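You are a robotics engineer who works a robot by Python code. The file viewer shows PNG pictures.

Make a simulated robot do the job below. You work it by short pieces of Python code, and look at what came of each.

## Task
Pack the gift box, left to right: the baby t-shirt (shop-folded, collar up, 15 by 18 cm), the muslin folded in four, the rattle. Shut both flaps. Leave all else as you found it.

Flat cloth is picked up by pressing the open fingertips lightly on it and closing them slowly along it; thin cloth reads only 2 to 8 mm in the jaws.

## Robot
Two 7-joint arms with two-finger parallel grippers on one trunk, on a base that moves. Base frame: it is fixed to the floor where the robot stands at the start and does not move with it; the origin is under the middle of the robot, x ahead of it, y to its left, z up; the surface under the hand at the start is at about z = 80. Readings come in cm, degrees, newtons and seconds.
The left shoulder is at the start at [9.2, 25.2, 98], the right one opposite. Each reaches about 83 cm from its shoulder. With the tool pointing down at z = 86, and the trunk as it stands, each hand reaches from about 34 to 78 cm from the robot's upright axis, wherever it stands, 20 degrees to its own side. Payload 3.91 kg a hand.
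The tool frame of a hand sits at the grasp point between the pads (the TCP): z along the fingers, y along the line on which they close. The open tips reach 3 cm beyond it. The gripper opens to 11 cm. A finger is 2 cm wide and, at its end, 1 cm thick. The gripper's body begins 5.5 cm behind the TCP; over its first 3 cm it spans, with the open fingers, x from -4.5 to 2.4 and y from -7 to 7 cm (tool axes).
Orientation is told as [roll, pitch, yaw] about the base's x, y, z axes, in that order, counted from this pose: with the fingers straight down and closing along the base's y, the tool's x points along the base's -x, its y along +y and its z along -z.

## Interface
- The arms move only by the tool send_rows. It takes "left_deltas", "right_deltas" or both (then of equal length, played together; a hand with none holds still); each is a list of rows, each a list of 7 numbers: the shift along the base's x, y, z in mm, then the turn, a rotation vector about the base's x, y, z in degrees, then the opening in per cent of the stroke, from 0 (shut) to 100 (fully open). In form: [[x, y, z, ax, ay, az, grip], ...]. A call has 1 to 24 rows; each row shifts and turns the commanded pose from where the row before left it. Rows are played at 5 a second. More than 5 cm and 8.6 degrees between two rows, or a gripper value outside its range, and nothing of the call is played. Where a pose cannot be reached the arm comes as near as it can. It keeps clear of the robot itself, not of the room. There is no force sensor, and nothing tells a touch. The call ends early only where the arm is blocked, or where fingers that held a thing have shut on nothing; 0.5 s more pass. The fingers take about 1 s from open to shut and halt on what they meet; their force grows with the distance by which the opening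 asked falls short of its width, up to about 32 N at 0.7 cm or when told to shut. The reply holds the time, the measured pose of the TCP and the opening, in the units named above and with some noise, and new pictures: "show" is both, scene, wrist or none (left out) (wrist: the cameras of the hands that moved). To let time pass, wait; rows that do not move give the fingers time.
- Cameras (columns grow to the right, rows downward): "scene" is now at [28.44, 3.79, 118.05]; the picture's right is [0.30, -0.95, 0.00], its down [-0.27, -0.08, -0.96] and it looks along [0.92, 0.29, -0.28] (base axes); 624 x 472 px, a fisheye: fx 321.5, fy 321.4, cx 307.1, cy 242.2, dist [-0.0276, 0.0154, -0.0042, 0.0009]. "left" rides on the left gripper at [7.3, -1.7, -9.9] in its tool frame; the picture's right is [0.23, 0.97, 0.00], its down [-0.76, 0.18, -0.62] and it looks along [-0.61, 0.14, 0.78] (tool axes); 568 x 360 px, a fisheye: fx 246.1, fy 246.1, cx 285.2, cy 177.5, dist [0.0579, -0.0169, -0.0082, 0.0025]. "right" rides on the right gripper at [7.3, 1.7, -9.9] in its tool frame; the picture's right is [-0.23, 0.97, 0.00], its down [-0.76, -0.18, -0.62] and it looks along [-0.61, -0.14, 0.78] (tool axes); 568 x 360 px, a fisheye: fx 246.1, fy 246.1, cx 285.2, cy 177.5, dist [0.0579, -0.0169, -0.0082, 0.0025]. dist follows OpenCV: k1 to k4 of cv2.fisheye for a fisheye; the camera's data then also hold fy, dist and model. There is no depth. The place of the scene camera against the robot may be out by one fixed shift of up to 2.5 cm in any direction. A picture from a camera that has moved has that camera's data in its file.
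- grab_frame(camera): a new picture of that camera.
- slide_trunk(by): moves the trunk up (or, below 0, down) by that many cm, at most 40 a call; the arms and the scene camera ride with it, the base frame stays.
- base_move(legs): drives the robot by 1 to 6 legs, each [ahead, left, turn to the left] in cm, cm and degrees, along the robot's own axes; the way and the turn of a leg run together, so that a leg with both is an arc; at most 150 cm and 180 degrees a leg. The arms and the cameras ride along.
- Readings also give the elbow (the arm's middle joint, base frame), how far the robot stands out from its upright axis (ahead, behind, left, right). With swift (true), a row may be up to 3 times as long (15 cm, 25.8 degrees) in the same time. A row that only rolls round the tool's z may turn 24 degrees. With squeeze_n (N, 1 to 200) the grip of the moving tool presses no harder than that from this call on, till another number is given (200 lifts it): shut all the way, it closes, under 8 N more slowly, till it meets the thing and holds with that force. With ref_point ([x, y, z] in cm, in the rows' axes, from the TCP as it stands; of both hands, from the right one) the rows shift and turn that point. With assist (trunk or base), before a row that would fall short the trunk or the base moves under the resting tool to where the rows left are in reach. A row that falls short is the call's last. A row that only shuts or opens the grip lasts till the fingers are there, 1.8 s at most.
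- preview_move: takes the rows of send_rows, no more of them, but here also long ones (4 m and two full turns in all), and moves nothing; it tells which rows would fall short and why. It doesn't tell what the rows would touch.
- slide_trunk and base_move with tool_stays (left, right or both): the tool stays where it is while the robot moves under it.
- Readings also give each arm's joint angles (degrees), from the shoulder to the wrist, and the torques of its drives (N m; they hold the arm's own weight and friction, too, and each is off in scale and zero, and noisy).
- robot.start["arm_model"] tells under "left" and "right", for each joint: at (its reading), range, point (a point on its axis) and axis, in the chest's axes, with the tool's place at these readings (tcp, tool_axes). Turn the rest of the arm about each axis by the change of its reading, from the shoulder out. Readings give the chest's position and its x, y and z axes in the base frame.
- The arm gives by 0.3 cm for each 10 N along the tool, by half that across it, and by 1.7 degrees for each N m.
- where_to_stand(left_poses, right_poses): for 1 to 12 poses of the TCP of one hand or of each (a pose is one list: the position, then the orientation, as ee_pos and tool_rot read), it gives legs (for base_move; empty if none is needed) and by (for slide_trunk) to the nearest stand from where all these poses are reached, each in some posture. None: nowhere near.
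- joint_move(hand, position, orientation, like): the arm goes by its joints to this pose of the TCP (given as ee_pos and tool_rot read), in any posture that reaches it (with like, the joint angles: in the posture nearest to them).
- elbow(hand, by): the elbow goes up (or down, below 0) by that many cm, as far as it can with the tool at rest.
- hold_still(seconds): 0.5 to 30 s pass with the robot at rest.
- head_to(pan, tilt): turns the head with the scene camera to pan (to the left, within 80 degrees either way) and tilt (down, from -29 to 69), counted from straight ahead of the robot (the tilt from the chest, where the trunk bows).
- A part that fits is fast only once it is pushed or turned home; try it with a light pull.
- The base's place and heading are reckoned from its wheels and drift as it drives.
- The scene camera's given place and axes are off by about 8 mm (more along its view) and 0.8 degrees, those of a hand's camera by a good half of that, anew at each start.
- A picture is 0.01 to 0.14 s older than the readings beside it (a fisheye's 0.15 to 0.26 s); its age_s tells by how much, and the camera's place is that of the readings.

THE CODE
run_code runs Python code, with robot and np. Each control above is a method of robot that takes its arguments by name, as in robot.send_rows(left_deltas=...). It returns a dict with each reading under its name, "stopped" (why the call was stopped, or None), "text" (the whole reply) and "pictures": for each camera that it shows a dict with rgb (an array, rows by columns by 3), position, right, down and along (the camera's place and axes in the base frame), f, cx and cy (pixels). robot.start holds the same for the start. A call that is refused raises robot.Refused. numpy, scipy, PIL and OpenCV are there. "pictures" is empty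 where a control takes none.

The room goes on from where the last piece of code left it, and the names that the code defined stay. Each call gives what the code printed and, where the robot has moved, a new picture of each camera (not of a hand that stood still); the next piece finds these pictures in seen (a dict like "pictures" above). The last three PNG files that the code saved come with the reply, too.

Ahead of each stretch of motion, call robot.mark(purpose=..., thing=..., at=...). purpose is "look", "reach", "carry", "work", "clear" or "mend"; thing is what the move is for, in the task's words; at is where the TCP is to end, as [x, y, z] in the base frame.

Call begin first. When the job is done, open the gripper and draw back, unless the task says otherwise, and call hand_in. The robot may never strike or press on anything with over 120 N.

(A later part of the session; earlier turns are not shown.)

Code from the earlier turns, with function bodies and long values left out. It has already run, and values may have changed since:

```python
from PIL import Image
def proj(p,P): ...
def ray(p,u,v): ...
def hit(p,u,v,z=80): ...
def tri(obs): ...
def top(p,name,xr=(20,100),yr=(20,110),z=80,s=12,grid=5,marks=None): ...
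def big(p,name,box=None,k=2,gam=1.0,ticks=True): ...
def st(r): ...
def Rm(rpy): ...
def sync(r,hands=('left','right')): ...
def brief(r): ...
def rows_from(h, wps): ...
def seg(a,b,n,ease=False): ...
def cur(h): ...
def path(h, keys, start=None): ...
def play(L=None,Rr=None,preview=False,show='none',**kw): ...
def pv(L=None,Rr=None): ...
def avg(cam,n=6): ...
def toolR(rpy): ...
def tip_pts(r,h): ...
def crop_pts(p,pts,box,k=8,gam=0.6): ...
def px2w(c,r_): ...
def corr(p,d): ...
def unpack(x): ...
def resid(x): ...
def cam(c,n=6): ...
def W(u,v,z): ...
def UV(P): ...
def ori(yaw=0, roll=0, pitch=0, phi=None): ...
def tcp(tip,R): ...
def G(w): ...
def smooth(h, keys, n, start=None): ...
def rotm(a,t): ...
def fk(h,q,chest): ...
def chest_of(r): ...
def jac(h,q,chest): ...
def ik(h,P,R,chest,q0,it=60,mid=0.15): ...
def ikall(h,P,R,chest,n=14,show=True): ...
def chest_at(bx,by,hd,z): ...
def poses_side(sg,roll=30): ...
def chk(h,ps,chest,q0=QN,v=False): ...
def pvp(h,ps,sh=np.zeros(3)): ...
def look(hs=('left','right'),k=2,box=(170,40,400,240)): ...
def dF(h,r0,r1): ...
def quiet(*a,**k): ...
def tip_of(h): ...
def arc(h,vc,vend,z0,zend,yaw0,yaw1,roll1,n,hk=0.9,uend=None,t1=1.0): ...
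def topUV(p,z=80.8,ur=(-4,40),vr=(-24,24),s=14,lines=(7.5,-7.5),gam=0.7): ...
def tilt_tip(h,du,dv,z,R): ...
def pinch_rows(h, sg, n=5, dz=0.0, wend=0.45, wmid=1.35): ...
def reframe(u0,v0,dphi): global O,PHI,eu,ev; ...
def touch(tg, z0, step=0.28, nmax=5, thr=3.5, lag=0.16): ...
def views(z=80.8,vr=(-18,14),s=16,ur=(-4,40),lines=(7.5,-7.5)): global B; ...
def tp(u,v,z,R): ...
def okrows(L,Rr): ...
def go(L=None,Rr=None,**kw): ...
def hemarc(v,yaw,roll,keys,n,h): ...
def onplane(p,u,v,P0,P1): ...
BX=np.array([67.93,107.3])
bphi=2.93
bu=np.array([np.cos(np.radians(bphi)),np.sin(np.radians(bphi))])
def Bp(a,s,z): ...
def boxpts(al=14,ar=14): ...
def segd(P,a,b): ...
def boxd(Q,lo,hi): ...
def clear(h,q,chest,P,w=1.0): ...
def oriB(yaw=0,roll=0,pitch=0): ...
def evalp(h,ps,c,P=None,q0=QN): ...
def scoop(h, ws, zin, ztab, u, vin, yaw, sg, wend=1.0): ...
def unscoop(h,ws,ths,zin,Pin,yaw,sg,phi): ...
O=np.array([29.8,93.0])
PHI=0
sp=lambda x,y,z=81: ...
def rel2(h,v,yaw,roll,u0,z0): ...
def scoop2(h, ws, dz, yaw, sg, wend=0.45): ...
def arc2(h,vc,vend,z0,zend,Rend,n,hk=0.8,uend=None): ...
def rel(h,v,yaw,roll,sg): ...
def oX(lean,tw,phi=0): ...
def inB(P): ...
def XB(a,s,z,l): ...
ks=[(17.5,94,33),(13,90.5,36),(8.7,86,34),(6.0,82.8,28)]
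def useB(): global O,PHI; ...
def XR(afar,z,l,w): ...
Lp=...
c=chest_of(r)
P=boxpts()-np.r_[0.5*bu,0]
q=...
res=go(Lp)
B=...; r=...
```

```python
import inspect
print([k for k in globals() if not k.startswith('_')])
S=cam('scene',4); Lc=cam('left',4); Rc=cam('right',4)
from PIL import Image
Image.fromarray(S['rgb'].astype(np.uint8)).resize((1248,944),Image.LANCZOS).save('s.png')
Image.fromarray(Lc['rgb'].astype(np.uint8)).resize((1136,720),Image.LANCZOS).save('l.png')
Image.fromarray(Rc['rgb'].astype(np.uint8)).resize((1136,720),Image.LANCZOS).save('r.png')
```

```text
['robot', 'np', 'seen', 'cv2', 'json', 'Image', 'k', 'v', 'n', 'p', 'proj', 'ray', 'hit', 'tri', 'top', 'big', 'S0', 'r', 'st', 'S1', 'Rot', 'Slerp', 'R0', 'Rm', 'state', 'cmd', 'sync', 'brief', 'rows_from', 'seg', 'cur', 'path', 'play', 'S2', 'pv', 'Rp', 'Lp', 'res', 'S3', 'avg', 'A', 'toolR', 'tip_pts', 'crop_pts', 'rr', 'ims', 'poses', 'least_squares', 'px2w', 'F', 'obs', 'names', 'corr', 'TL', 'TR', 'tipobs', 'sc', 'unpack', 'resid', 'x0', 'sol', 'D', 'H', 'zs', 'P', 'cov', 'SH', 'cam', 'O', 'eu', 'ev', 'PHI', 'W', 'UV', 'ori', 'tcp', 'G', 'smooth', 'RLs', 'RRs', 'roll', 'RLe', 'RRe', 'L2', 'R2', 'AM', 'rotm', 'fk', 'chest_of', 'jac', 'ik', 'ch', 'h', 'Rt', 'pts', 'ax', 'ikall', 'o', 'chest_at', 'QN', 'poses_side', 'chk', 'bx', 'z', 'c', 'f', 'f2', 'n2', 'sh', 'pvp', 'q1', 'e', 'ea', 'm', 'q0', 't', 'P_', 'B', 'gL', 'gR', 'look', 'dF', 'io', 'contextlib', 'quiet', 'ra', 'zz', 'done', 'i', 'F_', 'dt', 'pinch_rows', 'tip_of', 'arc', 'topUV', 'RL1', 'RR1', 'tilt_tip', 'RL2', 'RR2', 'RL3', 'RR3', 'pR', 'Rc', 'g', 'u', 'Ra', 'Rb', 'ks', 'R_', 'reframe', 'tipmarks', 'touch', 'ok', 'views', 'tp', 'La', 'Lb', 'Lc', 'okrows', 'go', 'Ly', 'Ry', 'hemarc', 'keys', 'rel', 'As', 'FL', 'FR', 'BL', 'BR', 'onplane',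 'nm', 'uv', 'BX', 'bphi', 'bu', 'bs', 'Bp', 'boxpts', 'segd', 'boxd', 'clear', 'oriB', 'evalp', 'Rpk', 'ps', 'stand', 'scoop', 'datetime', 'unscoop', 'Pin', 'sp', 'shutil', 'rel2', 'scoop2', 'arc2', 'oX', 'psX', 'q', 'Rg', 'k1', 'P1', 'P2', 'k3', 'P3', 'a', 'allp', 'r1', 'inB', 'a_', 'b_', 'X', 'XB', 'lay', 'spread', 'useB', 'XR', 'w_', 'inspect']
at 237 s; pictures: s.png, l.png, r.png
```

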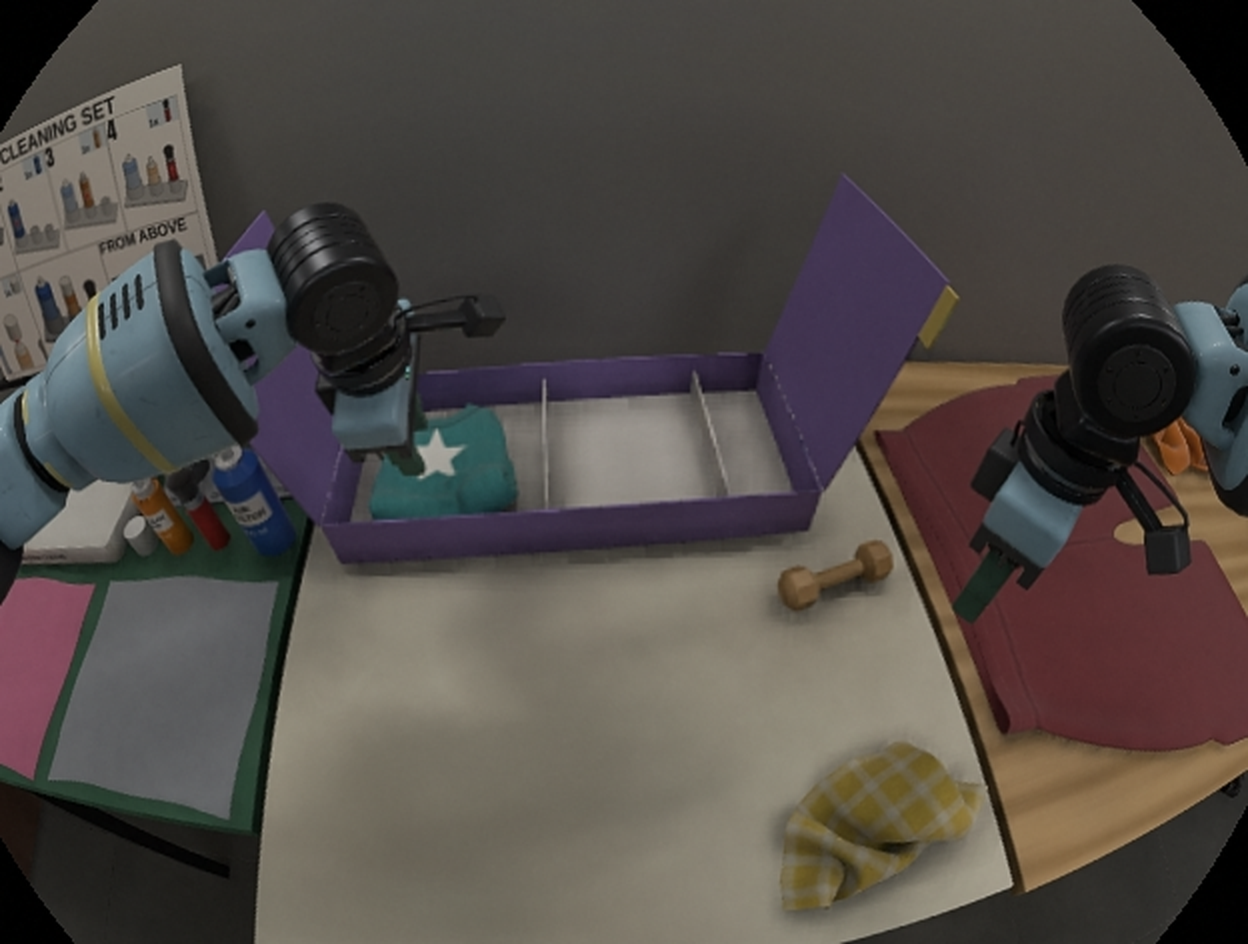

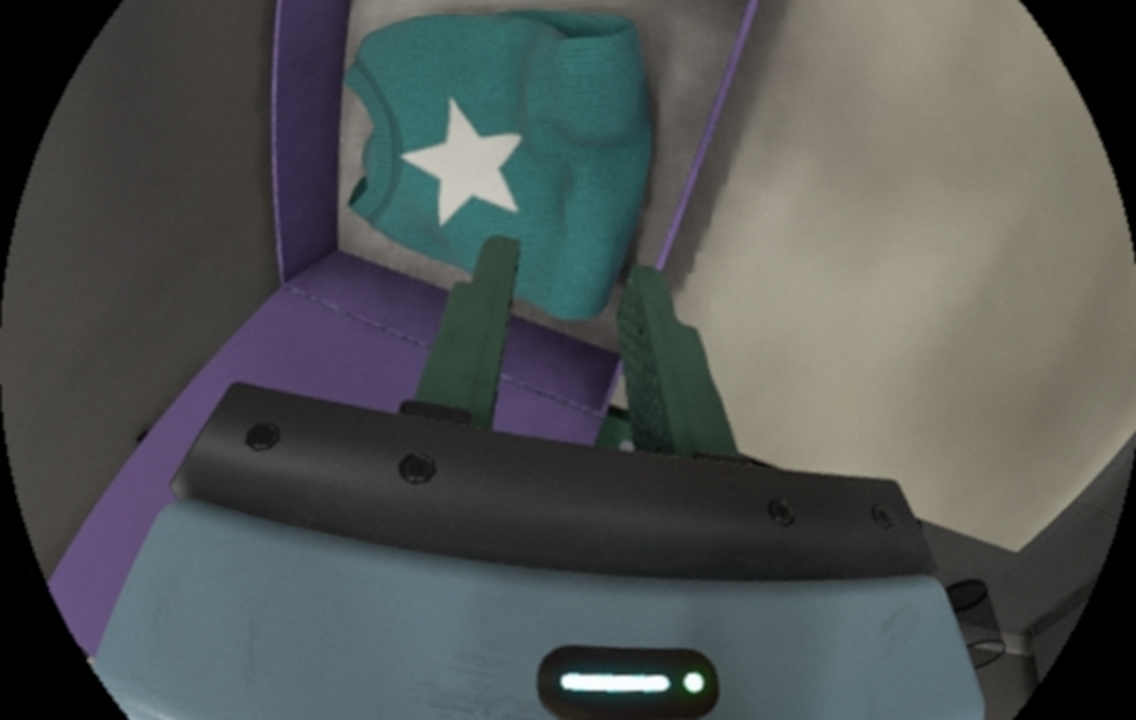

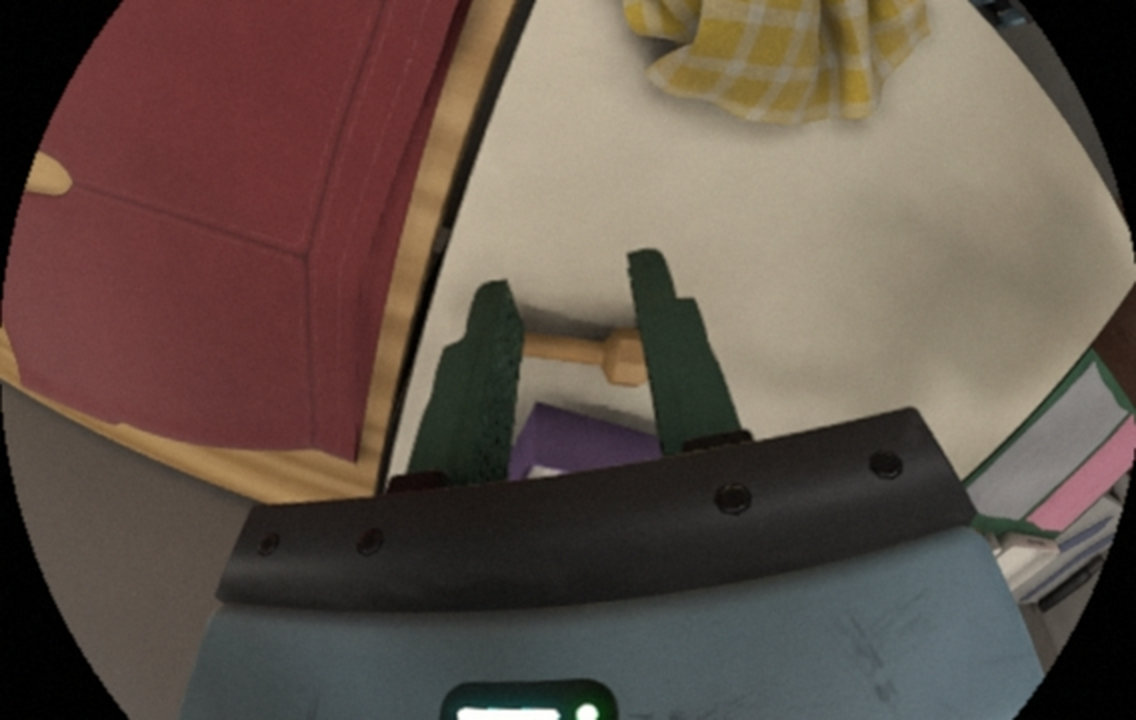

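```python
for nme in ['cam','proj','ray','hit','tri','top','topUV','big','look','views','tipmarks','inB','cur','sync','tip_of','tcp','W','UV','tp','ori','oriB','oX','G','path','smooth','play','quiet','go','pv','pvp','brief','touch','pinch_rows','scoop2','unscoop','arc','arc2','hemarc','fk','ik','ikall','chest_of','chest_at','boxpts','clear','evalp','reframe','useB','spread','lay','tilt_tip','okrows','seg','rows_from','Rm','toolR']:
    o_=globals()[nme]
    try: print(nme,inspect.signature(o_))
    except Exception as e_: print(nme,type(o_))
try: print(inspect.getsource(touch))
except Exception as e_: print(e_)
print(O,PHI)
A1=topUV(Lc,82.0,(-2,25),(-25,2),30)
A2=topUV(S,82.0,(-2,25),(-25,2),30)
Image.fromarray(np.hstack([A1,A2]).astype(np.uint8)).save('a.png')
big(Lc,'h.png',(150,0,350,180),5)
```

```text
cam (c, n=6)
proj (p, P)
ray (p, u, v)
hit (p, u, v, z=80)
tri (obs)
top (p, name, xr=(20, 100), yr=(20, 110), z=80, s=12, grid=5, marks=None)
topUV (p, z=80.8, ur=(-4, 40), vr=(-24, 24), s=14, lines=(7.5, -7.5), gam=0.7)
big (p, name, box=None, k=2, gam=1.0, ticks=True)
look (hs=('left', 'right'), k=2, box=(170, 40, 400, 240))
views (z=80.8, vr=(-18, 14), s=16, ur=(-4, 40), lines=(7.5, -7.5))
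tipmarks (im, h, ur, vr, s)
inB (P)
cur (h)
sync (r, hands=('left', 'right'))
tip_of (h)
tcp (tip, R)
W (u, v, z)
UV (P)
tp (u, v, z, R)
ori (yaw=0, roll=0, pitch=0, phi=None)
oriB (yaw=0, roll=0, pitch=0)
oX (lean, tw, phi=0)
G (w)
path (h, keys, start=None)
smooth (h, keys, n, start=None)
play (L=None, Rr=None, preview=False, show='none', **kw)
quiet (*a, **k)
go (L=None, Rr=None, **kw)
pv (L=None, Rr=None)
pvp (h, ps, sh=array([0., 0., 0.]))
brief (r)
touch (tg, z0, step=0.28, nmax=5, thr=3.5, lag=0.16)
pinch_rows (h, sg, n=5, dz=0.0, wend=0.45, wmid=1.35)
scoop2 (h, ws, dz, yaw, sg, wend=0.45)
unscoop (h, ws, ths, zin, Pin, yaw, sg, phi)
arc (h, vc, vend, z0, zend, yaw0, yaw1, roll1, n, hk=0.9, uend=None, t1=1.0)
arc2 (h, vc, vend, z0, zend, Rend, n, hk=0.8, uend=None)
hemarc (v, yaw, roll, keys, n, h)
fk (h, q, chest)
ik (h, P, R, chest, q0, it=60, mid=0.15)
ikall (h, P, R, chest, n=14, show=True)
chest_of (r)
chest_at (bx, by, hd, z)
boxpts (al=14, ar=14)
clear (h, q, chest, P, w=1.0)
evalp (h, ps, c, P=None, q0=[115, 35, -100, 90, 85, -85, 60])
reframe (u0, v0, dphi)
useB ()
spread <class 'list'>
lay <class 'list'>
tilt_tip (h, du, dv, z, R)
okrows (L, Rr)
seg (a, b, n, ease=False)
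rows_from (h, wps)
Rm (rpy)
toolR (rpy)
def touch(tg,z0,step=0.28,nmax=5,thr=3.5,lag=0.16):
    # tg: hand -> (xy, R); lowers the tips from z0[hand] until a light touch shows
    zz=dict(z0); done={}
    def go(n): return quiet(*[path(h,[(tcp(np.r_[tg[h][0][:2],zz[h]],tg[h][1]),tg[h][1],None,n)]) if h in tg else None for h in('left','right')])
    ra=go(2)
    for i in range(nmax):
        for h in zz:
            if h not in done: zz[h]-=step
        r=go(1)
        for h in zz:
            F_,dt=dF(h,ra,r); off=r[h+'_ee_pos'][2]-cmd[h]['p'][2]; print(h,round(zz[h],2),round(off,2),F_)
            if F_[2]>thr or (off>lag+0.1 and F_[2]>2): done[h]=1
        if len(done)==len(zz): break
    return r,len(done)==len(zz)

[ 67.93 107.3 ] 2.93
at 237 s; pictures: a.png, h.png
```

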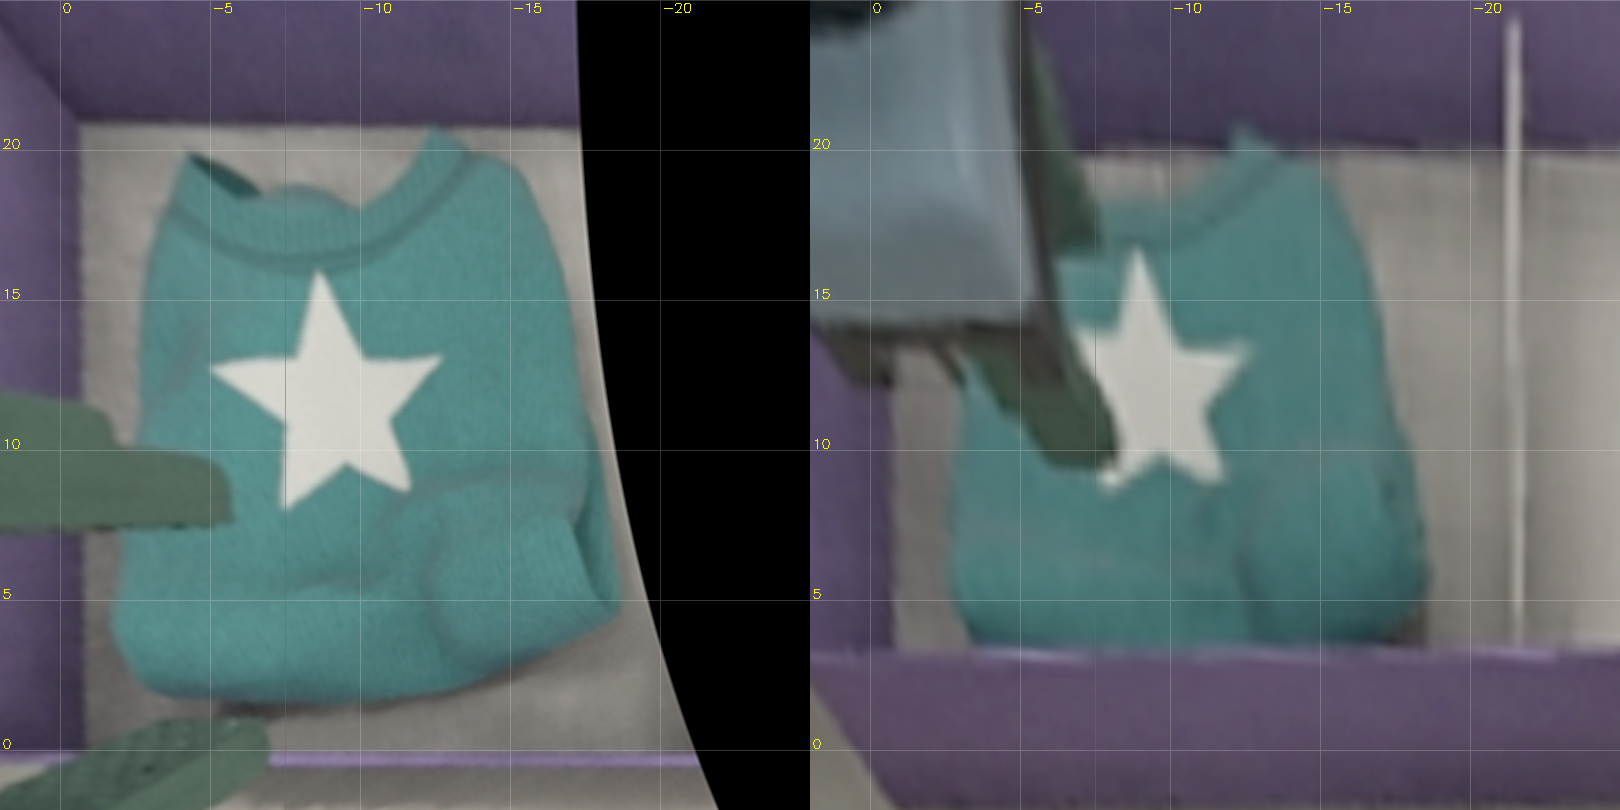

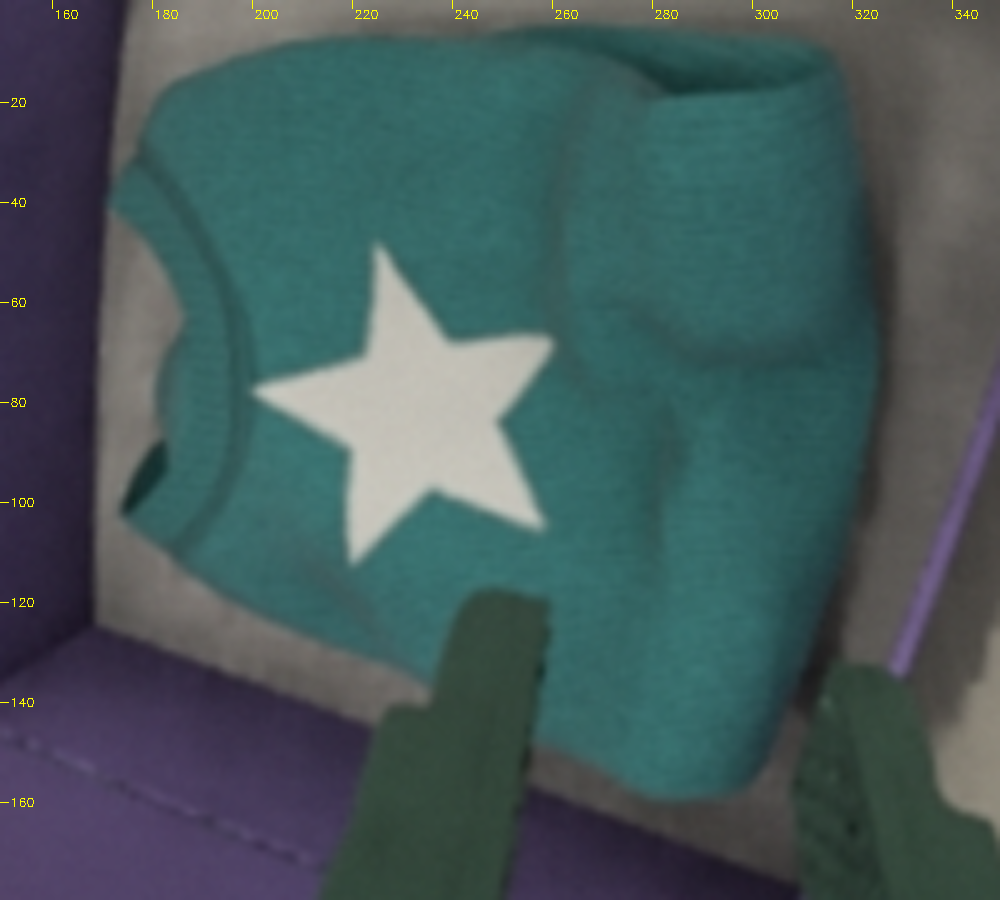

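```python
def triUV(pa,a,pb,b,z=82.0):
    ua=proj(pa,W(a[0],a[1],z)); ub=proj(pb,W(b[0],b[1],z))
    ua=np.ravel(ua); ub=np.ravel(ub)
    return tri([(pa,ua[0],ua[1]),(pb,ub[0],ub[1])])
def px(x,y,off=0): return (25-y/30., 2-(x-off)/30.)
for nm_,a,b in [('startop',(318,270),(1137,248)),('starR',(443,357),(1253,349)),('starLR',(411,491),(1224,482)),('collarR',(437,128),(1242,122)),('bulge',(568,518),(1390,490))]:
    out=triUV(Lc,px(*a),S,px(*b,810)); print(nm_,out, inB(out[0]) if isinstance(out,tuple) else inB(out))
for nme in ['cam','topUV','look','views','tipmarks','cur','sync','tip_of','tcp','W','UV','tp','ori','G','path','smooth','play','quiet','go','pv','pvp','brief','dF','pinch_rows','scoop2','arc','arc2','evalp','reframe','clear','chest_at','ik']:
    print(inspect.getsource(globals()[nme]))
```

```text
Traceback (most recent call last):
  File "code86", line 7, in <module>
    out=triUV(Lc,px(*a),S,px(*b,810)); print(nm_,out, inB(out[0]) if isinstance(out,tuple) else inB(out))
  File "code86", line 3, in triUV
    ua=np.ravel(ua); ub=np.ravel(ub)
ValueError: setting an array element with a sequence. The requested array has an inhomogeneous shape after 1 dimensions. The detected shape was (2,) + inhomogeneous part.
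at 237 s; pictures: none, as the robot has not moved
```

```python
def triUV(pa,a,pb,b,z=82.0):
    ua=proj(pa,W(a[0],a[1],z))[0]; ub=proj(pb,W(b[0],b[1],z))[0]
    return tri([(pa,ua[0],ua[1]),(pb,ub[0],ub[1])])
def px(x,y,off=0): return (25-y/30., 2-(x-off)/30.)
for nm_,a,b in [('startop',(318,270),(1137,248)),('starR',(443,357),(1253,349)),('starLR',(411,491),(1224,482)),('collarR',(437,128),(1242,122)),('bulge',(568,518),(1390,490))]:
    out=triUV(Lc,px(*a),S,px(*b,810)); print(nm_,out, inB(out[0]))
big(S,'s.png',(170,185,290,285),9,0.7)
big(S,'m.png',(375,355,505,465),8,0.8)
top(S,'a.png',(26,54),(42,74),81.5,32)
```

```text
startop (array([83.1 , 98.64, 83.85]), array([0.09, 0.09])) [14.7  9.4 83.8]
starR (array([81.38, 95.08, 82.53]), array([0.01, 0.01])) [12.8 12.9 82.5]
starLR (array([76.96, 95.85, 82.53]), array([0.05, 0.05])) [ 8.4 11.9 82.5]
collarR (array([88.77, 95.72, 82.58]), array([0.07, 0.07])) [20.2 12.6 82.6]
bulge (array([76.15, 90.42, 83.32]), array([0.28, 0.28])) [ 7.3 17.3 83.3]
at 237 s; pictures: s.png, m.png, a.png
```

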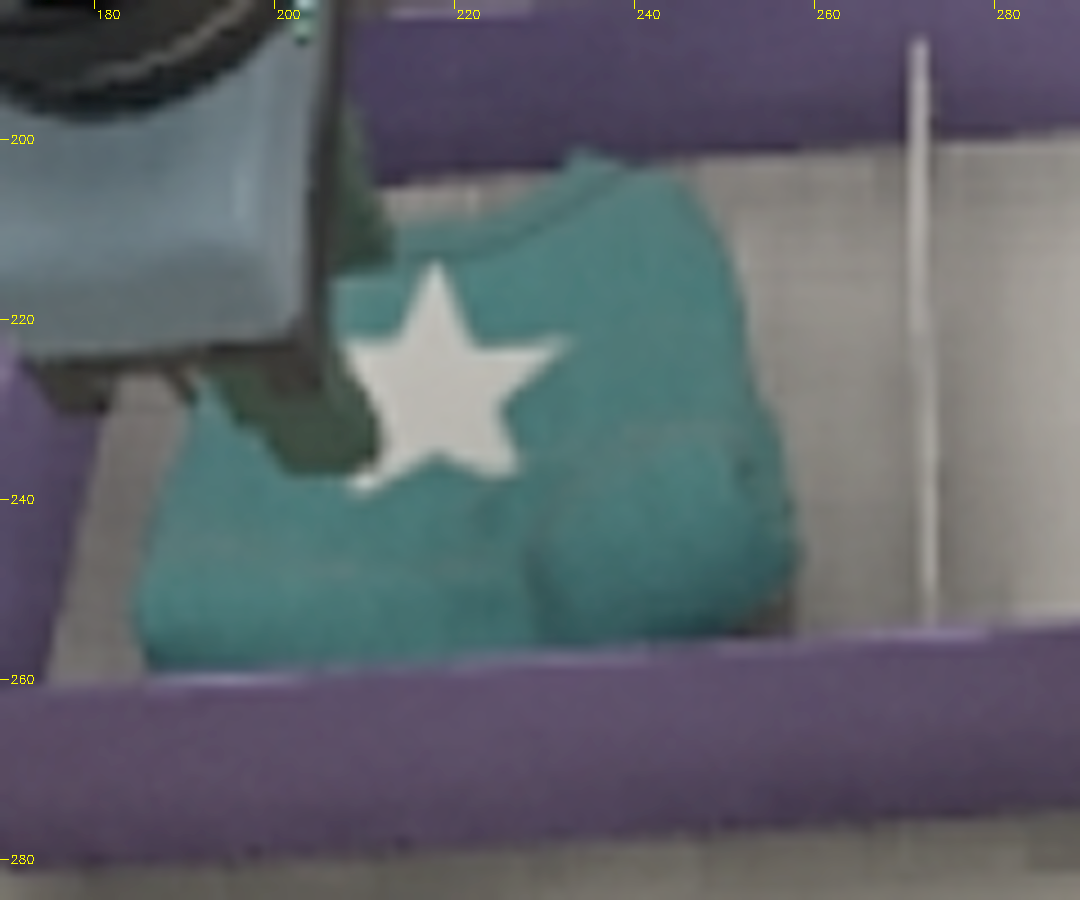

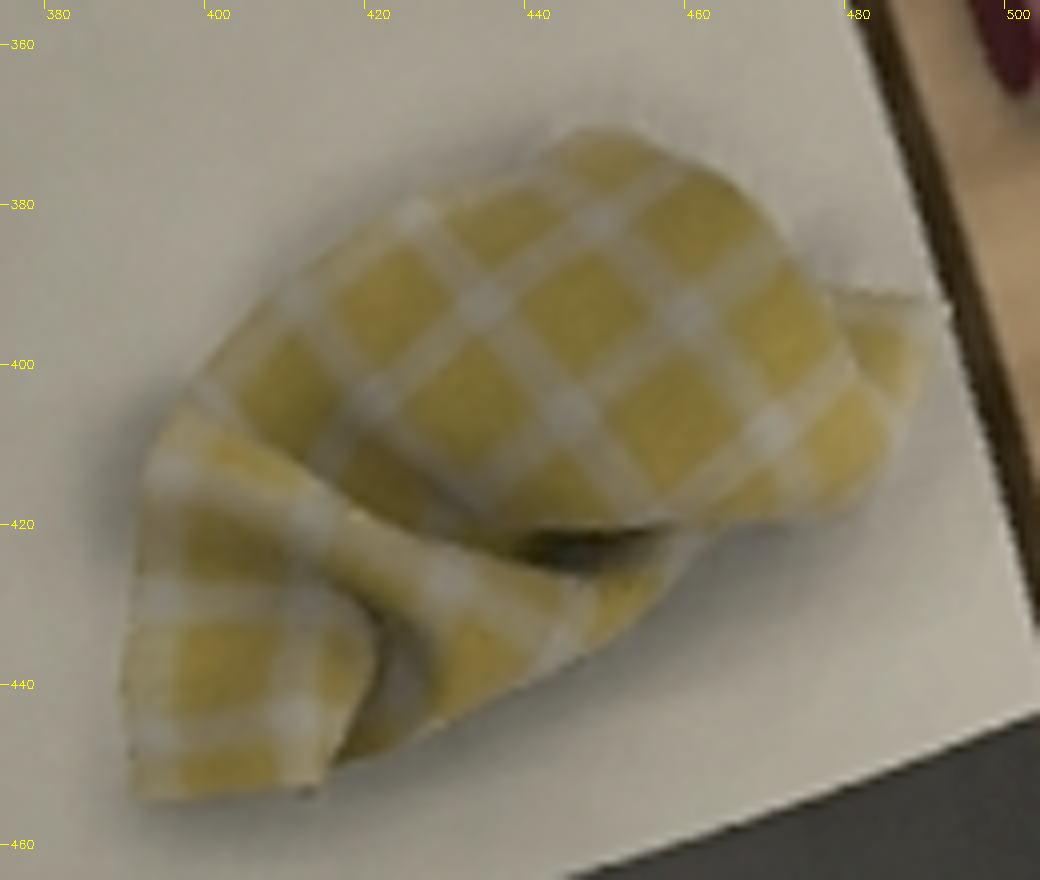

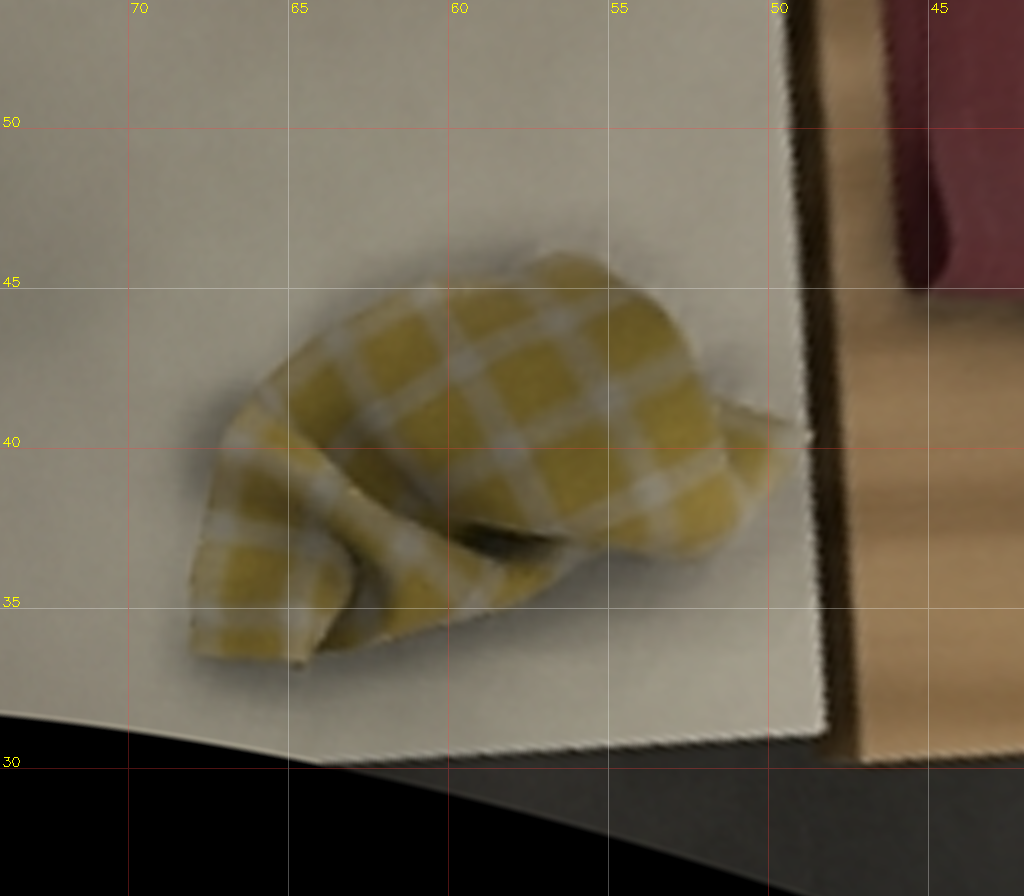

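```python
ch=chest_of(r); qL=r['left_joint angles']
for pit in (0,-4,-8):
    R_=ori(90,0,pit)
    ps=[(tp(11,-15,87,R_),R_),(tp(11,-15,81.8,R_),R_),(tp(7,-15,82,R_),R_)]
    print(pit,evalp('left',ps,ch,q0=qL))
    pvp('left',ps)
print(r['chest position'], r['robot x, y, heading'])
print([ (k) for k in r.keys()])
```

```text
0 -1.1 fing 6.8 | -1.9 body 4.7 | -18.4 fing 1.2
left left hand would fall short: row 1, 2 (row 1: the arm is stretched; short by 0.9 cm and 1.0 degrees; another posture of the arm reaches the last pose; with assist the robot looks for a place from which the rows are in reach)
-4 20 fing 6.5 | 6 body 4.8 | -70.4 fing 41.9
left left hand would fall short: row 2 (row 2: the arm is stretched; short by 0.9 cm and 0.0 degrees; another posture of the arm reaches the last pose; with assist the robot looks for a place from which the rows are in reach)
-8 30 fing 6.5 | 27 body 4.3 | 36 body 3.5
left every row is in reach
[13.48, 80.29, 116.32] [9.41, 80.17, -1.1]
['stopped', 'text', 'time', 'left_ee_pos', 'left_tool_rot', 'left_gripper_width', 'left_joint angles', 'left_joint torques', 'left_elbow', 'right_ee_pos', 'right_tool_rot', 'right_gripper_width', 'right_joint angles', 'right_joint torques', 'right_elbow', "left joints allow a turn about the tool's z of", 'trunk travel left (down, up)', 'robot x, y, heading', 'stands out', 'chest position', 'chest axes', 'head pan, tilt', 'pictures']
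at 237 s; pictures: scene
```

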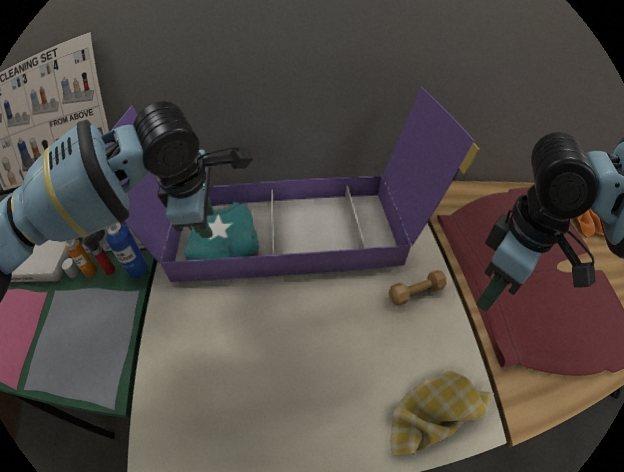

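```python
def spread_pose(a_pin,s,zpin,w,pit):
    R_=ori(90,0,pit); ya=R_.apply([0,1,0]); ya=ya if ya[0]>0 else -ya
    tip=W(a_pin,-s,zpin)-ya*(w+1)/2
    return (tcp(tip,R_),R_,G(w))
k0=spread_pose(12.7,15.2,87,1.3,-10); k1=spread_pose(12.7,15.2,82.1,1.3,-9)
La=smooth('left',[k0,k1],8)
sp_=[spread_pose(12.7,15.2,z_,w_,p_) for z_,w_,p_ in[(81.9,2.4,-6),(81.85,3.6,-4),(81.85,4.8,-2.5),(81.9,6,-1.5),(82.0,7.2,-1),(82.1,8.0,-1)]]
up=smooth('left',[(sp_[-1][0]+[0,0,4],sp_[-1][1],G(8)),(tp(4,-13,93,ori(90,0,-10)),ori(90,0,-10),G(7))],6,start=sp_[-1])
robot.mark(purpose='work',thing='baby t-shirt',at=sp_[-1][0].tolist())
rr=go(La+sp_+[(sp_[-1][0]+[0,0,.01],)+sp_[-1][1:]])
if rr:
    r=rr; H1=cam('left',2)
    robot.mark(purpose='clear',thing='baby t-shirt',at=up[-1][0].tolist())
    r=go(up)
    S=cam('scene',4); Lc=cam('left',4)
    Image.fromarray(np.hstack([topUV(p_,82.0,(-2,25),(-25,2),30) for p_ in(Lc,S)])).save('a.png')
    big(H1,'h.png',(150,0,450,240),3,0.7)
```

```text
t 240.4 stopped None {'robot x, y, heading': [9.41, 80.17, -1.1], 'chest position': [13.45, 80.29, 116.39], 'head pan, tilt': [0.1, 47.9]}
  left [76.94, 92.46, 85.17] [-1.2, -0.2, 92.8] w 7.97 q [101.8, 4.5, -80.5, 32.1, 75.2, -82.4, 121.5] elb [48.49, 104.4, 108.5]
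  right [52.27, 53.62, 98.05] [0.1, 0.3, 39.0] w 3.45 q [134.8, 55.2, -111.3, 119.0, 97.8, -80.7, 20.8] elb [34.6, 28.89, 121.8]
  * left joints allow a turn about the tool's z of [290.0, -50.0]
t 242.0 stopped None {'robot x, y, heading': [9.41, 80.17, -1.1], 'chest position': [13.47, 80.3, 116.35], 'head pan, tilt': [0.1, 47.9]}
  left [72.03, 94.54, 95.89] [-9.9, 0.0, 93.0] w 7.0 q [107.2, 25.2, -78.7, 76.2, 73.2, -90.1, 143.5] elb [47.21, 116.31, 111.83]
  right [52.27, 53.62, 98.08] [0.1, 0.3, 39.0] w 3.45 q [134.9, 55.2, -111.3, 119.1, 97.8, -80.8, 20.8] elb [34.6, 28.89, 121.69]
  * left joints allow a turn about the tool's z of [310.0, -30.0]
at 242 s; pictures: scene, left, a.png, h.png
```

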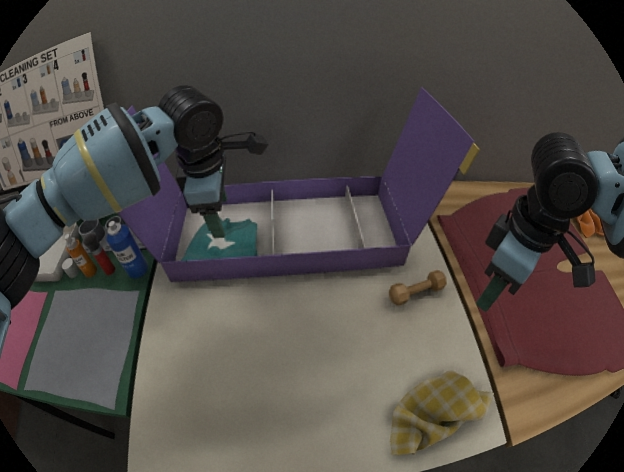

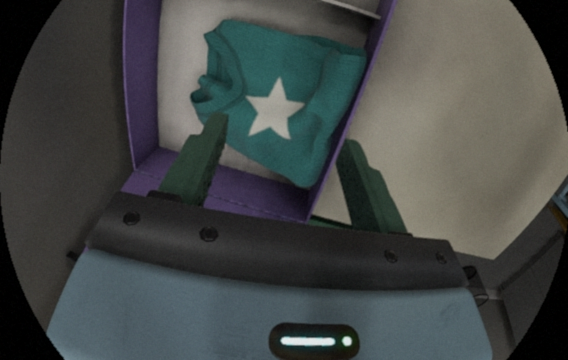

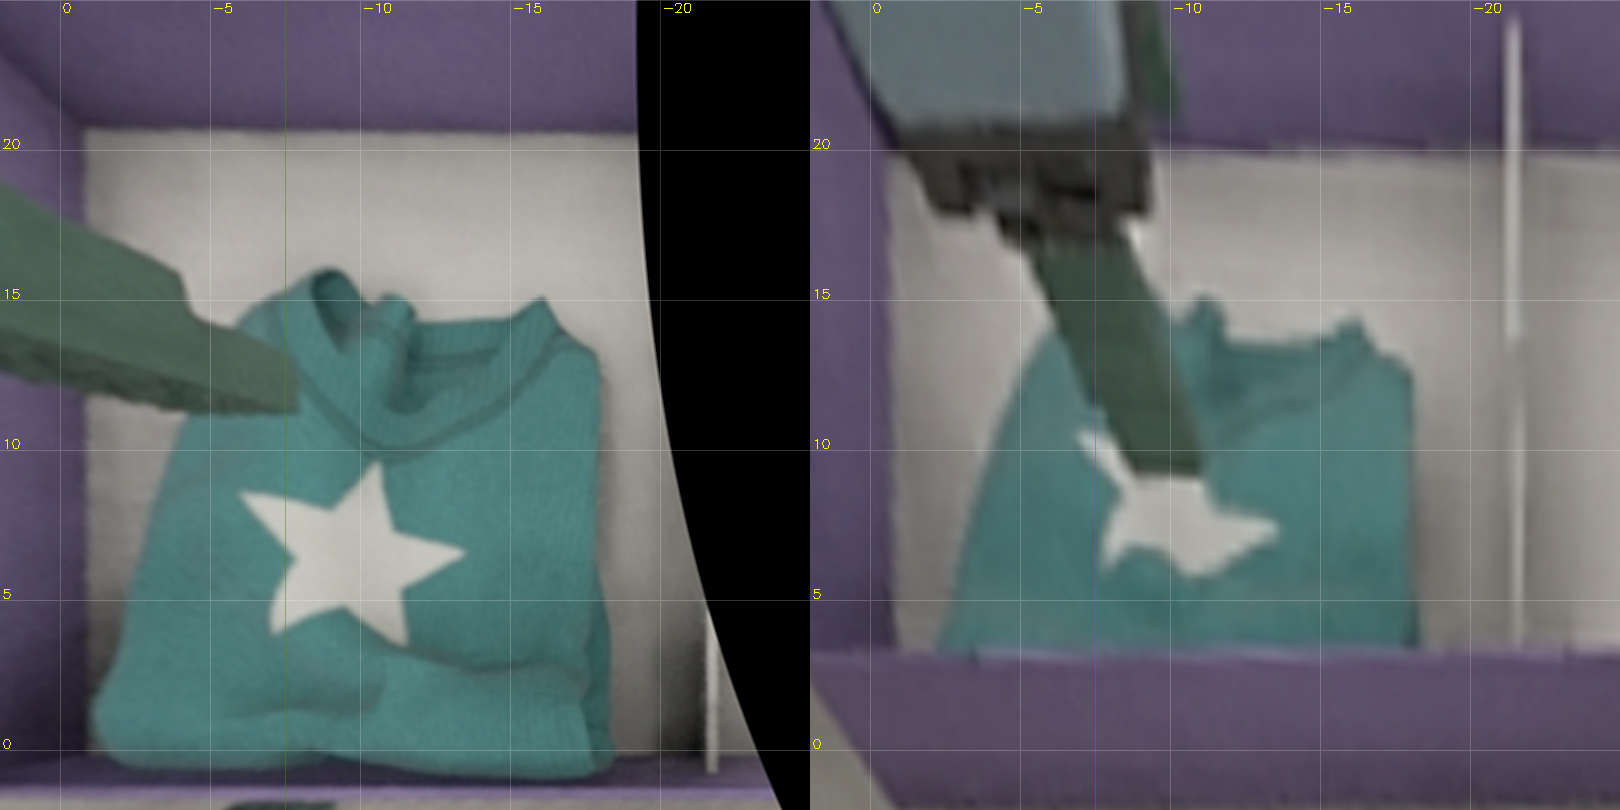

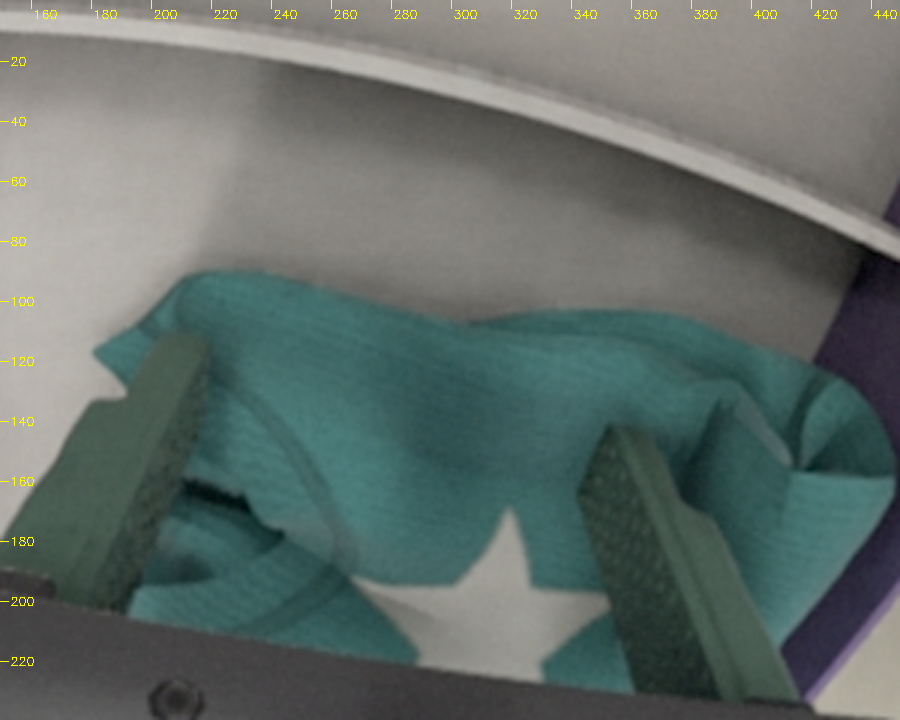

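```python
big(Lc,'h.png',(175,0,385,205),5,0.6)
big(S,'s.png',(170,185,290,285),9,0.7)
for nm_,a,b in [('starL',(240,492),(1076,431)),('starR',(465,553),(1279,528)),('starLR',(407,645),(1203,575)),('starLL',(272,632),(1104,570)),('collarR',(543,298),(1357,319)),('pleat',(392,296),(1203,297)),('shoulderR',(598,356),(1412,371))]:
    out=triUV(Lc,px(*a),S,px(*b,810)); print(nm_,out, inB(out[0]))
print(inB(np.array(Lc['position'])),inB(np.array(S['position'])))
```

```text
starL (array([76.29, 99.94, 84.76]), array([0.13, 0.13])) [ 8.   7.8 84.8]
starR (array([75.07, 93.81, 83.03]), array([0.05, 0.05])) [ 6.4 13.8 83. ]
starLR (array([72.07, 95.38, 84.43]), array([0.3, 0.3])) [ 3.5 12.1 84.4]
starLL (array([72.23, 98.97, 84.44]), array([0.12, 0.12])) [ 3.9  8.5 84.4]
collarR (array([84.42, 92.18, 80.74]), array([0.06, 0.06])) [15.7 15.9 80.7]
pleat (array([83.67, 97.04, 81.91]), array([0.03, 0.02])) [15.2 11.1 81.9]
shoulderR (array([82.33, 90.11, 81.13]), array([0.05, 0.05])) [13.5 17.9 81.1]
[  3.5  20.1 105.9] [-37.9  25.2 130.8]
at 242 s; pictures: h.png, s.png
```

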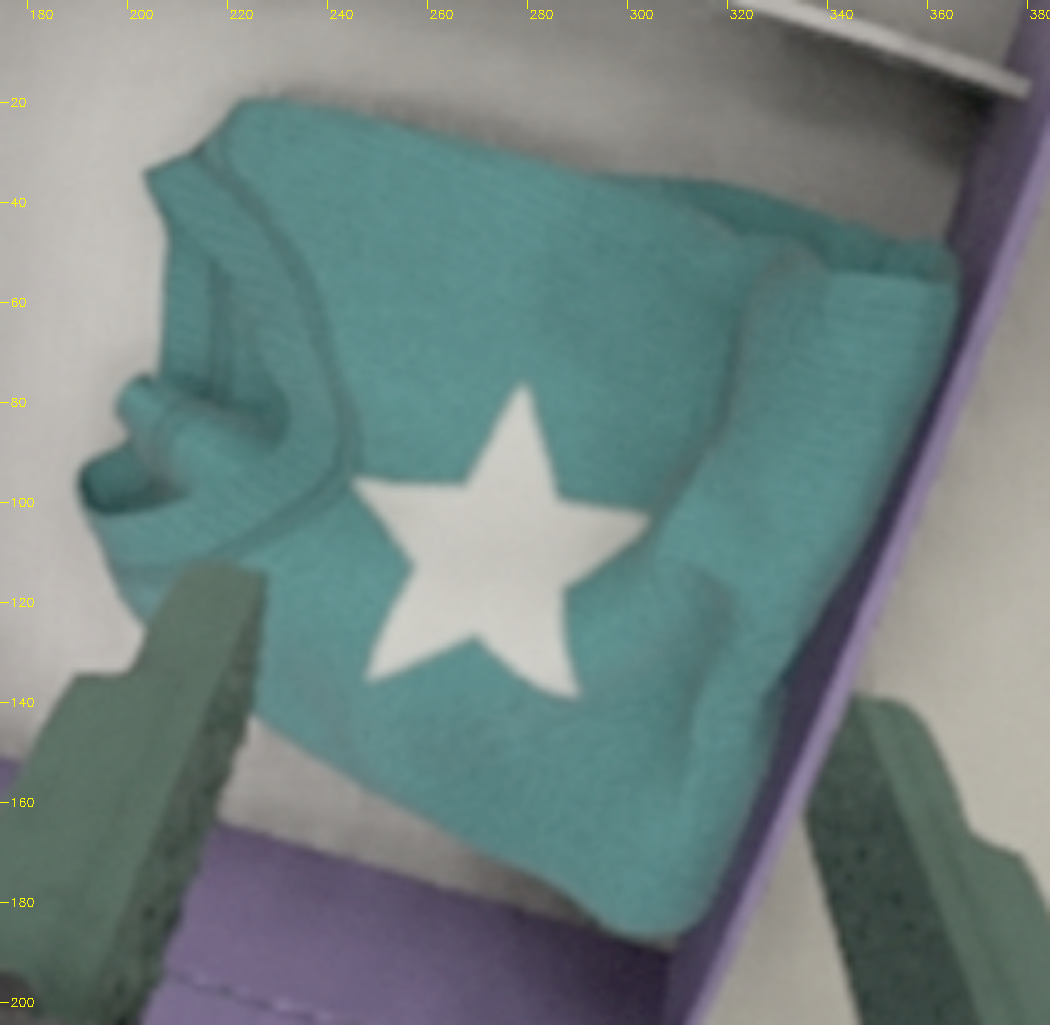

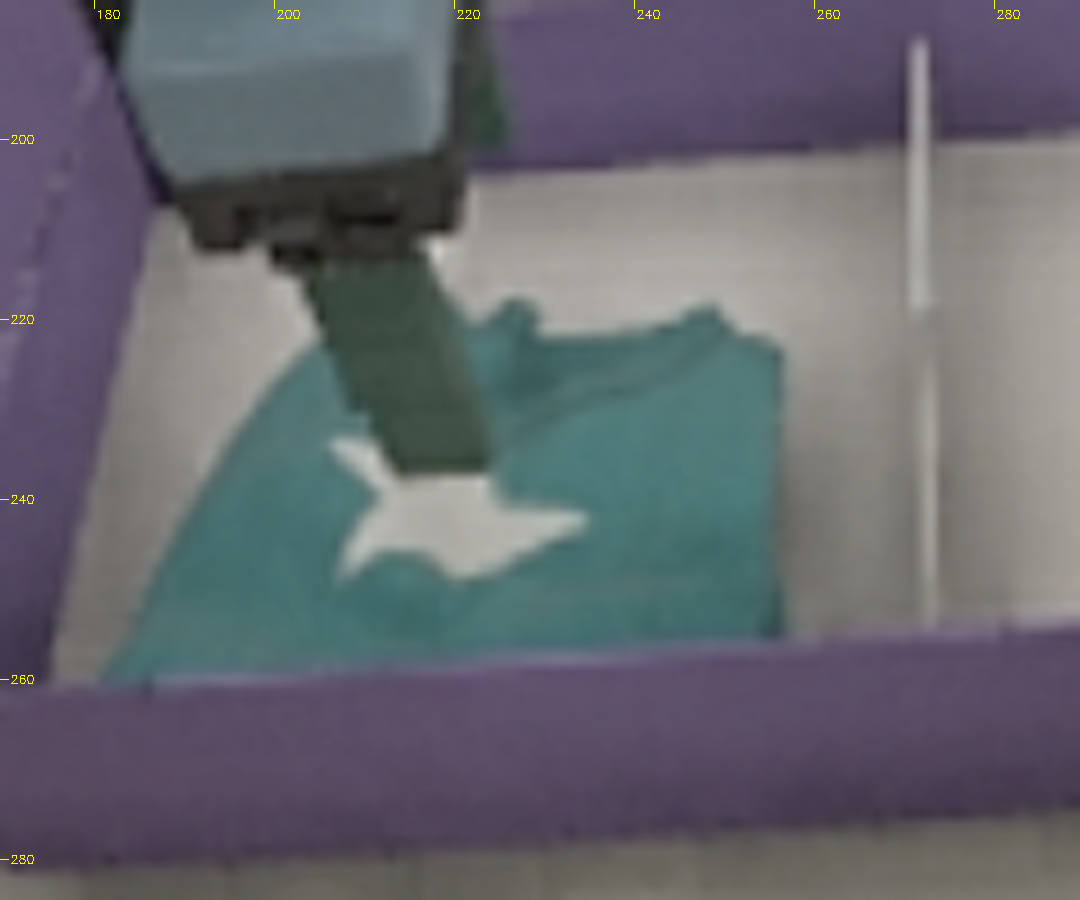

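```python
print(r['stands out'], [p_.round(1) for p_ in fk('left',r['left_joint angles'],chest_of(r))[2][:2]], [p_.round(1) for p_ in fk('right',r['right_joint angles'],chest_of(r))[2][:2]])
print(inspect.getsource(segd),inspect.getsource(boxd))
def hpts(h,q,chest):
    T,Rt,pts,_=fk(h,q,chest); out=[]
    for x in(-4.5,-1,2.4):
        for y in np.linspace(-7,7,7):
            for z in(-5.5,-8.5): out.append((T+Rt@np.array([x,y,z]),0))
    for t in np.linspace(0,1,5): out.append((pts[5]+t*(T-11*Rt[:,2]-pts[5]),4.8))
    for t in np.linspace(0,1,8): out.append((pts[3]+t*(pts[5]-pts[3]),5.5))
    return out
def hh(qL,qR,chest):
    A_=hpts('left',qL,chest); B_=hpts('right',qR,chest)
    PA=np.array([a[0] for a in A_]); PB=np.array([a[0] for a in B_]); ra=np.array([a[1] for a in A_]); rb=np.array([a[1] for a in B_])
    return (np.linalg.norm(PA[:,None]-PB[None],axis=2)-ra[:,None]-rb[None]).min().round(1)
def two(a,z,pit,sl=7.5,sr=17.5,rl=5,rr_=19):
    RL=ori(-90,rl,pit); RR=ori(90,rr_,pit); return (tp(a,-sl,z,RL),RL),(tp(a,-sr,z,RR),RR)
seq=[(5.5,80.8,-8),(6.5,81,-22),(8,98,-30),(19.5,98,-50),(12,88,-35),(4.5,82,-20)]
def eval2(seq,c,**kw):
    qL=[105,30,-80,76,73,-85,-40]; qR=[110,30,-90,70,80,-85,80]; P=boxpts()
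    for k in seq:
        l,rr_=two(*k,**kw); qL,e1,a1,m1=ik('left',*l,c,qL); qR,e2,a2,m2=ik('right',*rr_,c,qR)
        print(k,'L',round(e1,1),int(m1),clear('left',qL,c,P),'R',round(e2,1),int(m2),clear('right',qR,c,P),'hh',hh(qL,qR,c),qL.round(),qR.round())
for hd,z in[(-1.1,116.4),(7,116.4),(7,108)]:
    print(hd,z); eval2(seq,chest_at(9.41,80.17,hd,z))
```

```text
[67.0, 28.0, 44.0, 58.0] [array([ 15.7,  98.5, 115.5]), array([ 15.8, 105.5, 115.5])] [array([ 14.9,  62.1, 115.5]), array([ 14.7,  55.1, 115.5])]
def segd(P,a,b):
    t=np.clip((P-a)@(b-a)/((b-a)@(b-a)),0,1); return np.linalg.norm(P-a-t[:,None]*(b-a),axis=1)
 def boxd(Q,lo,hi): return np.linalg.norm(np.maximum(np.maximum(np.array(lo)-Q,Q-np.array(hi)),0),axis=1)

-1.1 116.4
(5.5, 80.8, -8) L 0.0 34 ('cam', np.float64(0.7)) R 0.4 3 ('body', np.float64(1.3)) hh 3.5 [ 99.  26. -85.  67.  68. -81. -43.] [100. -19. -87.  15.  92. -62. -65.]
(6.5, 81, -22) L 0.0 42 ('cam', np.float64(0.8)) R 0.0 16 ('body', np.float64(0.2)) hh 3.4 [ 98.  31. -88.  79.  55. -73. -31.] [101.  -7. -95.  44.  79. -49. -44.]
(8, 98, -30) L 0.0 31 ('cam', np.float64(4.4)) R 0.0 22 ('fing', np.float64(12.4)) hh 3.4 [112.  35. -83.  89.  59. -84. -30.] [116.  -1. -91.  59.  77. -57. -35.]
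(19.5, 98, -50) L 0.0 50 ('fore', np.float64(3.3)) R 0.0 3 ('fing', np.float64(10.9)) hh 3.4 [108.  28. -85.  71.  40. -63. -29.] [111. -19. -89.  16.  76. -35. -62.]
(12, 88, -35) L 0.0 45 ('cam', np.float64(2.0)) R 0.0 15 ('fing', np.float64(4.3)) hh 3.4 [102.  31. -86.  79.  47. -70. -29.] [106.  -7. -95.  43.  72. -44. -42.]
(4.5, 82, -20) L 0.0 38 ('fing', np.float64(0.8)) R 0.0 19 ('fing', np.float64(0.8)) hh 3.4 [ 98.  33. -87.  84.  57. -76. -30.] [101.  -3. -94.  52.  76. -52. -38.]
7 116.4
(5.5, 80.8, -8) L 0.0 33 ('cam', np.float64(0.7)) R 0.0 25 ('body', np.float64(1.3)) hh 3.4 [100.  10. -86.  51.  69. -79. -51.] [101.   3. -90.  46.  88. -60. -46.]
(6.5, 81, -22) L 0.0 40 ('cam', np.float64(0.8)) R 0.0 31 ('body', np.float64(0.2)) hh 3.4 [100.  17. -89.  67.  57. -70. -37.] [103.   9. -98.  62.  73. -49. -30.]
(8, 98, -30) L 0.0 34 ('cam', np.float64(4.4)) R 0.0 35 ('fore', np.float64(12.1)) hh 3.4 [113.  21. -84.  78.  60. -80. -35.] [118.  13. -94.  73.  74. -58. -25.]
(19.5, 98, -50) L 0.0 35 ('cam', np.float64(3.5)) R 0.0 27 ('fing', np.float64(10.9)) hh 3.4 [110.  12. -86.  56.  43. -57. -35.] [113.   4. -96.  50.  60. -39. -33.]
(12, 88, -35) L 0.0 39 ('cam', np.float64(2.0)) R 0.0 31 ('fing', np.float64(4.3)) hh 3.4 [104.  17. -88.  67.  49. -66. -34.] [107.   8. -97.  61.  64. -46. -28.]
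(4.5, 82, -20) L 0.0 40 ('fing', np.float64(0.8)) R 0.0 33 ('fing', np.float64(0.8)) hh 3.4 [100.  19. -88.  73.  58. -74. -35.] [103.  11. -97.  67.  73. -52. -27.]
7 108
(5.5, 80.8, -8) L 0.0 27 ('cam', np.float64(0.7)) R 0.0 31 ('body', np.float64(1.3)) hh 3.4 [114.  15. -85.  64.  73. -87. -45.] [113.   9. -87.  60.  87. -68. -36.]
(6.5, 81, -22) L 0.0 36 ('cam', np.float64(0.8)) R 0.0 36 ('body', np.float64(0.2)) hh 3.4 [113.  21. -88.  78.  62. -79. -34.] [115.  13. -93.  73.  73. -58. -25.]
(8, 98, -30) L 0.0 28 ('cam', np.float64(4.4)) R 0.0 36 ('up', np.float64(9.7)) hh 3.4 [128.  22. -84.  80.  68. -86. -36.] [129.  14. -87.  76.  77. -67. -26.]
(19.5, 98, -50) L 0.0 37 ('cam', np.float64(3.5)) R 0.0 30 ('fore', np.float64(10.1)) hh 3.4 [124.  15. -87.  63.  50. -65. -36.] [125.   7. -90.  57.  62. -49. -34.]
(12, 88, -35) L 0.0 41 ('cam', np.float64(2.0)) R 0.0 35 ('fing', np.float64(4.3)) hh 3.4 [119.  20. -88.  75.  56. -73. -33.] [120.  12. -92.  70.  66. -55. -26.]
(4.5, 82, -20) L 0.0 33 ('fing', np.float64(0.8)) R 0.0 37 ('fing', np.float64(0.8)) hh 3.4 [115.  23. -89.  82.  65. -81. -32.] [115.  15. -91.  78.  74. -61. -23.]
at 242 s; pictures: none, as the robot has not moved
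```

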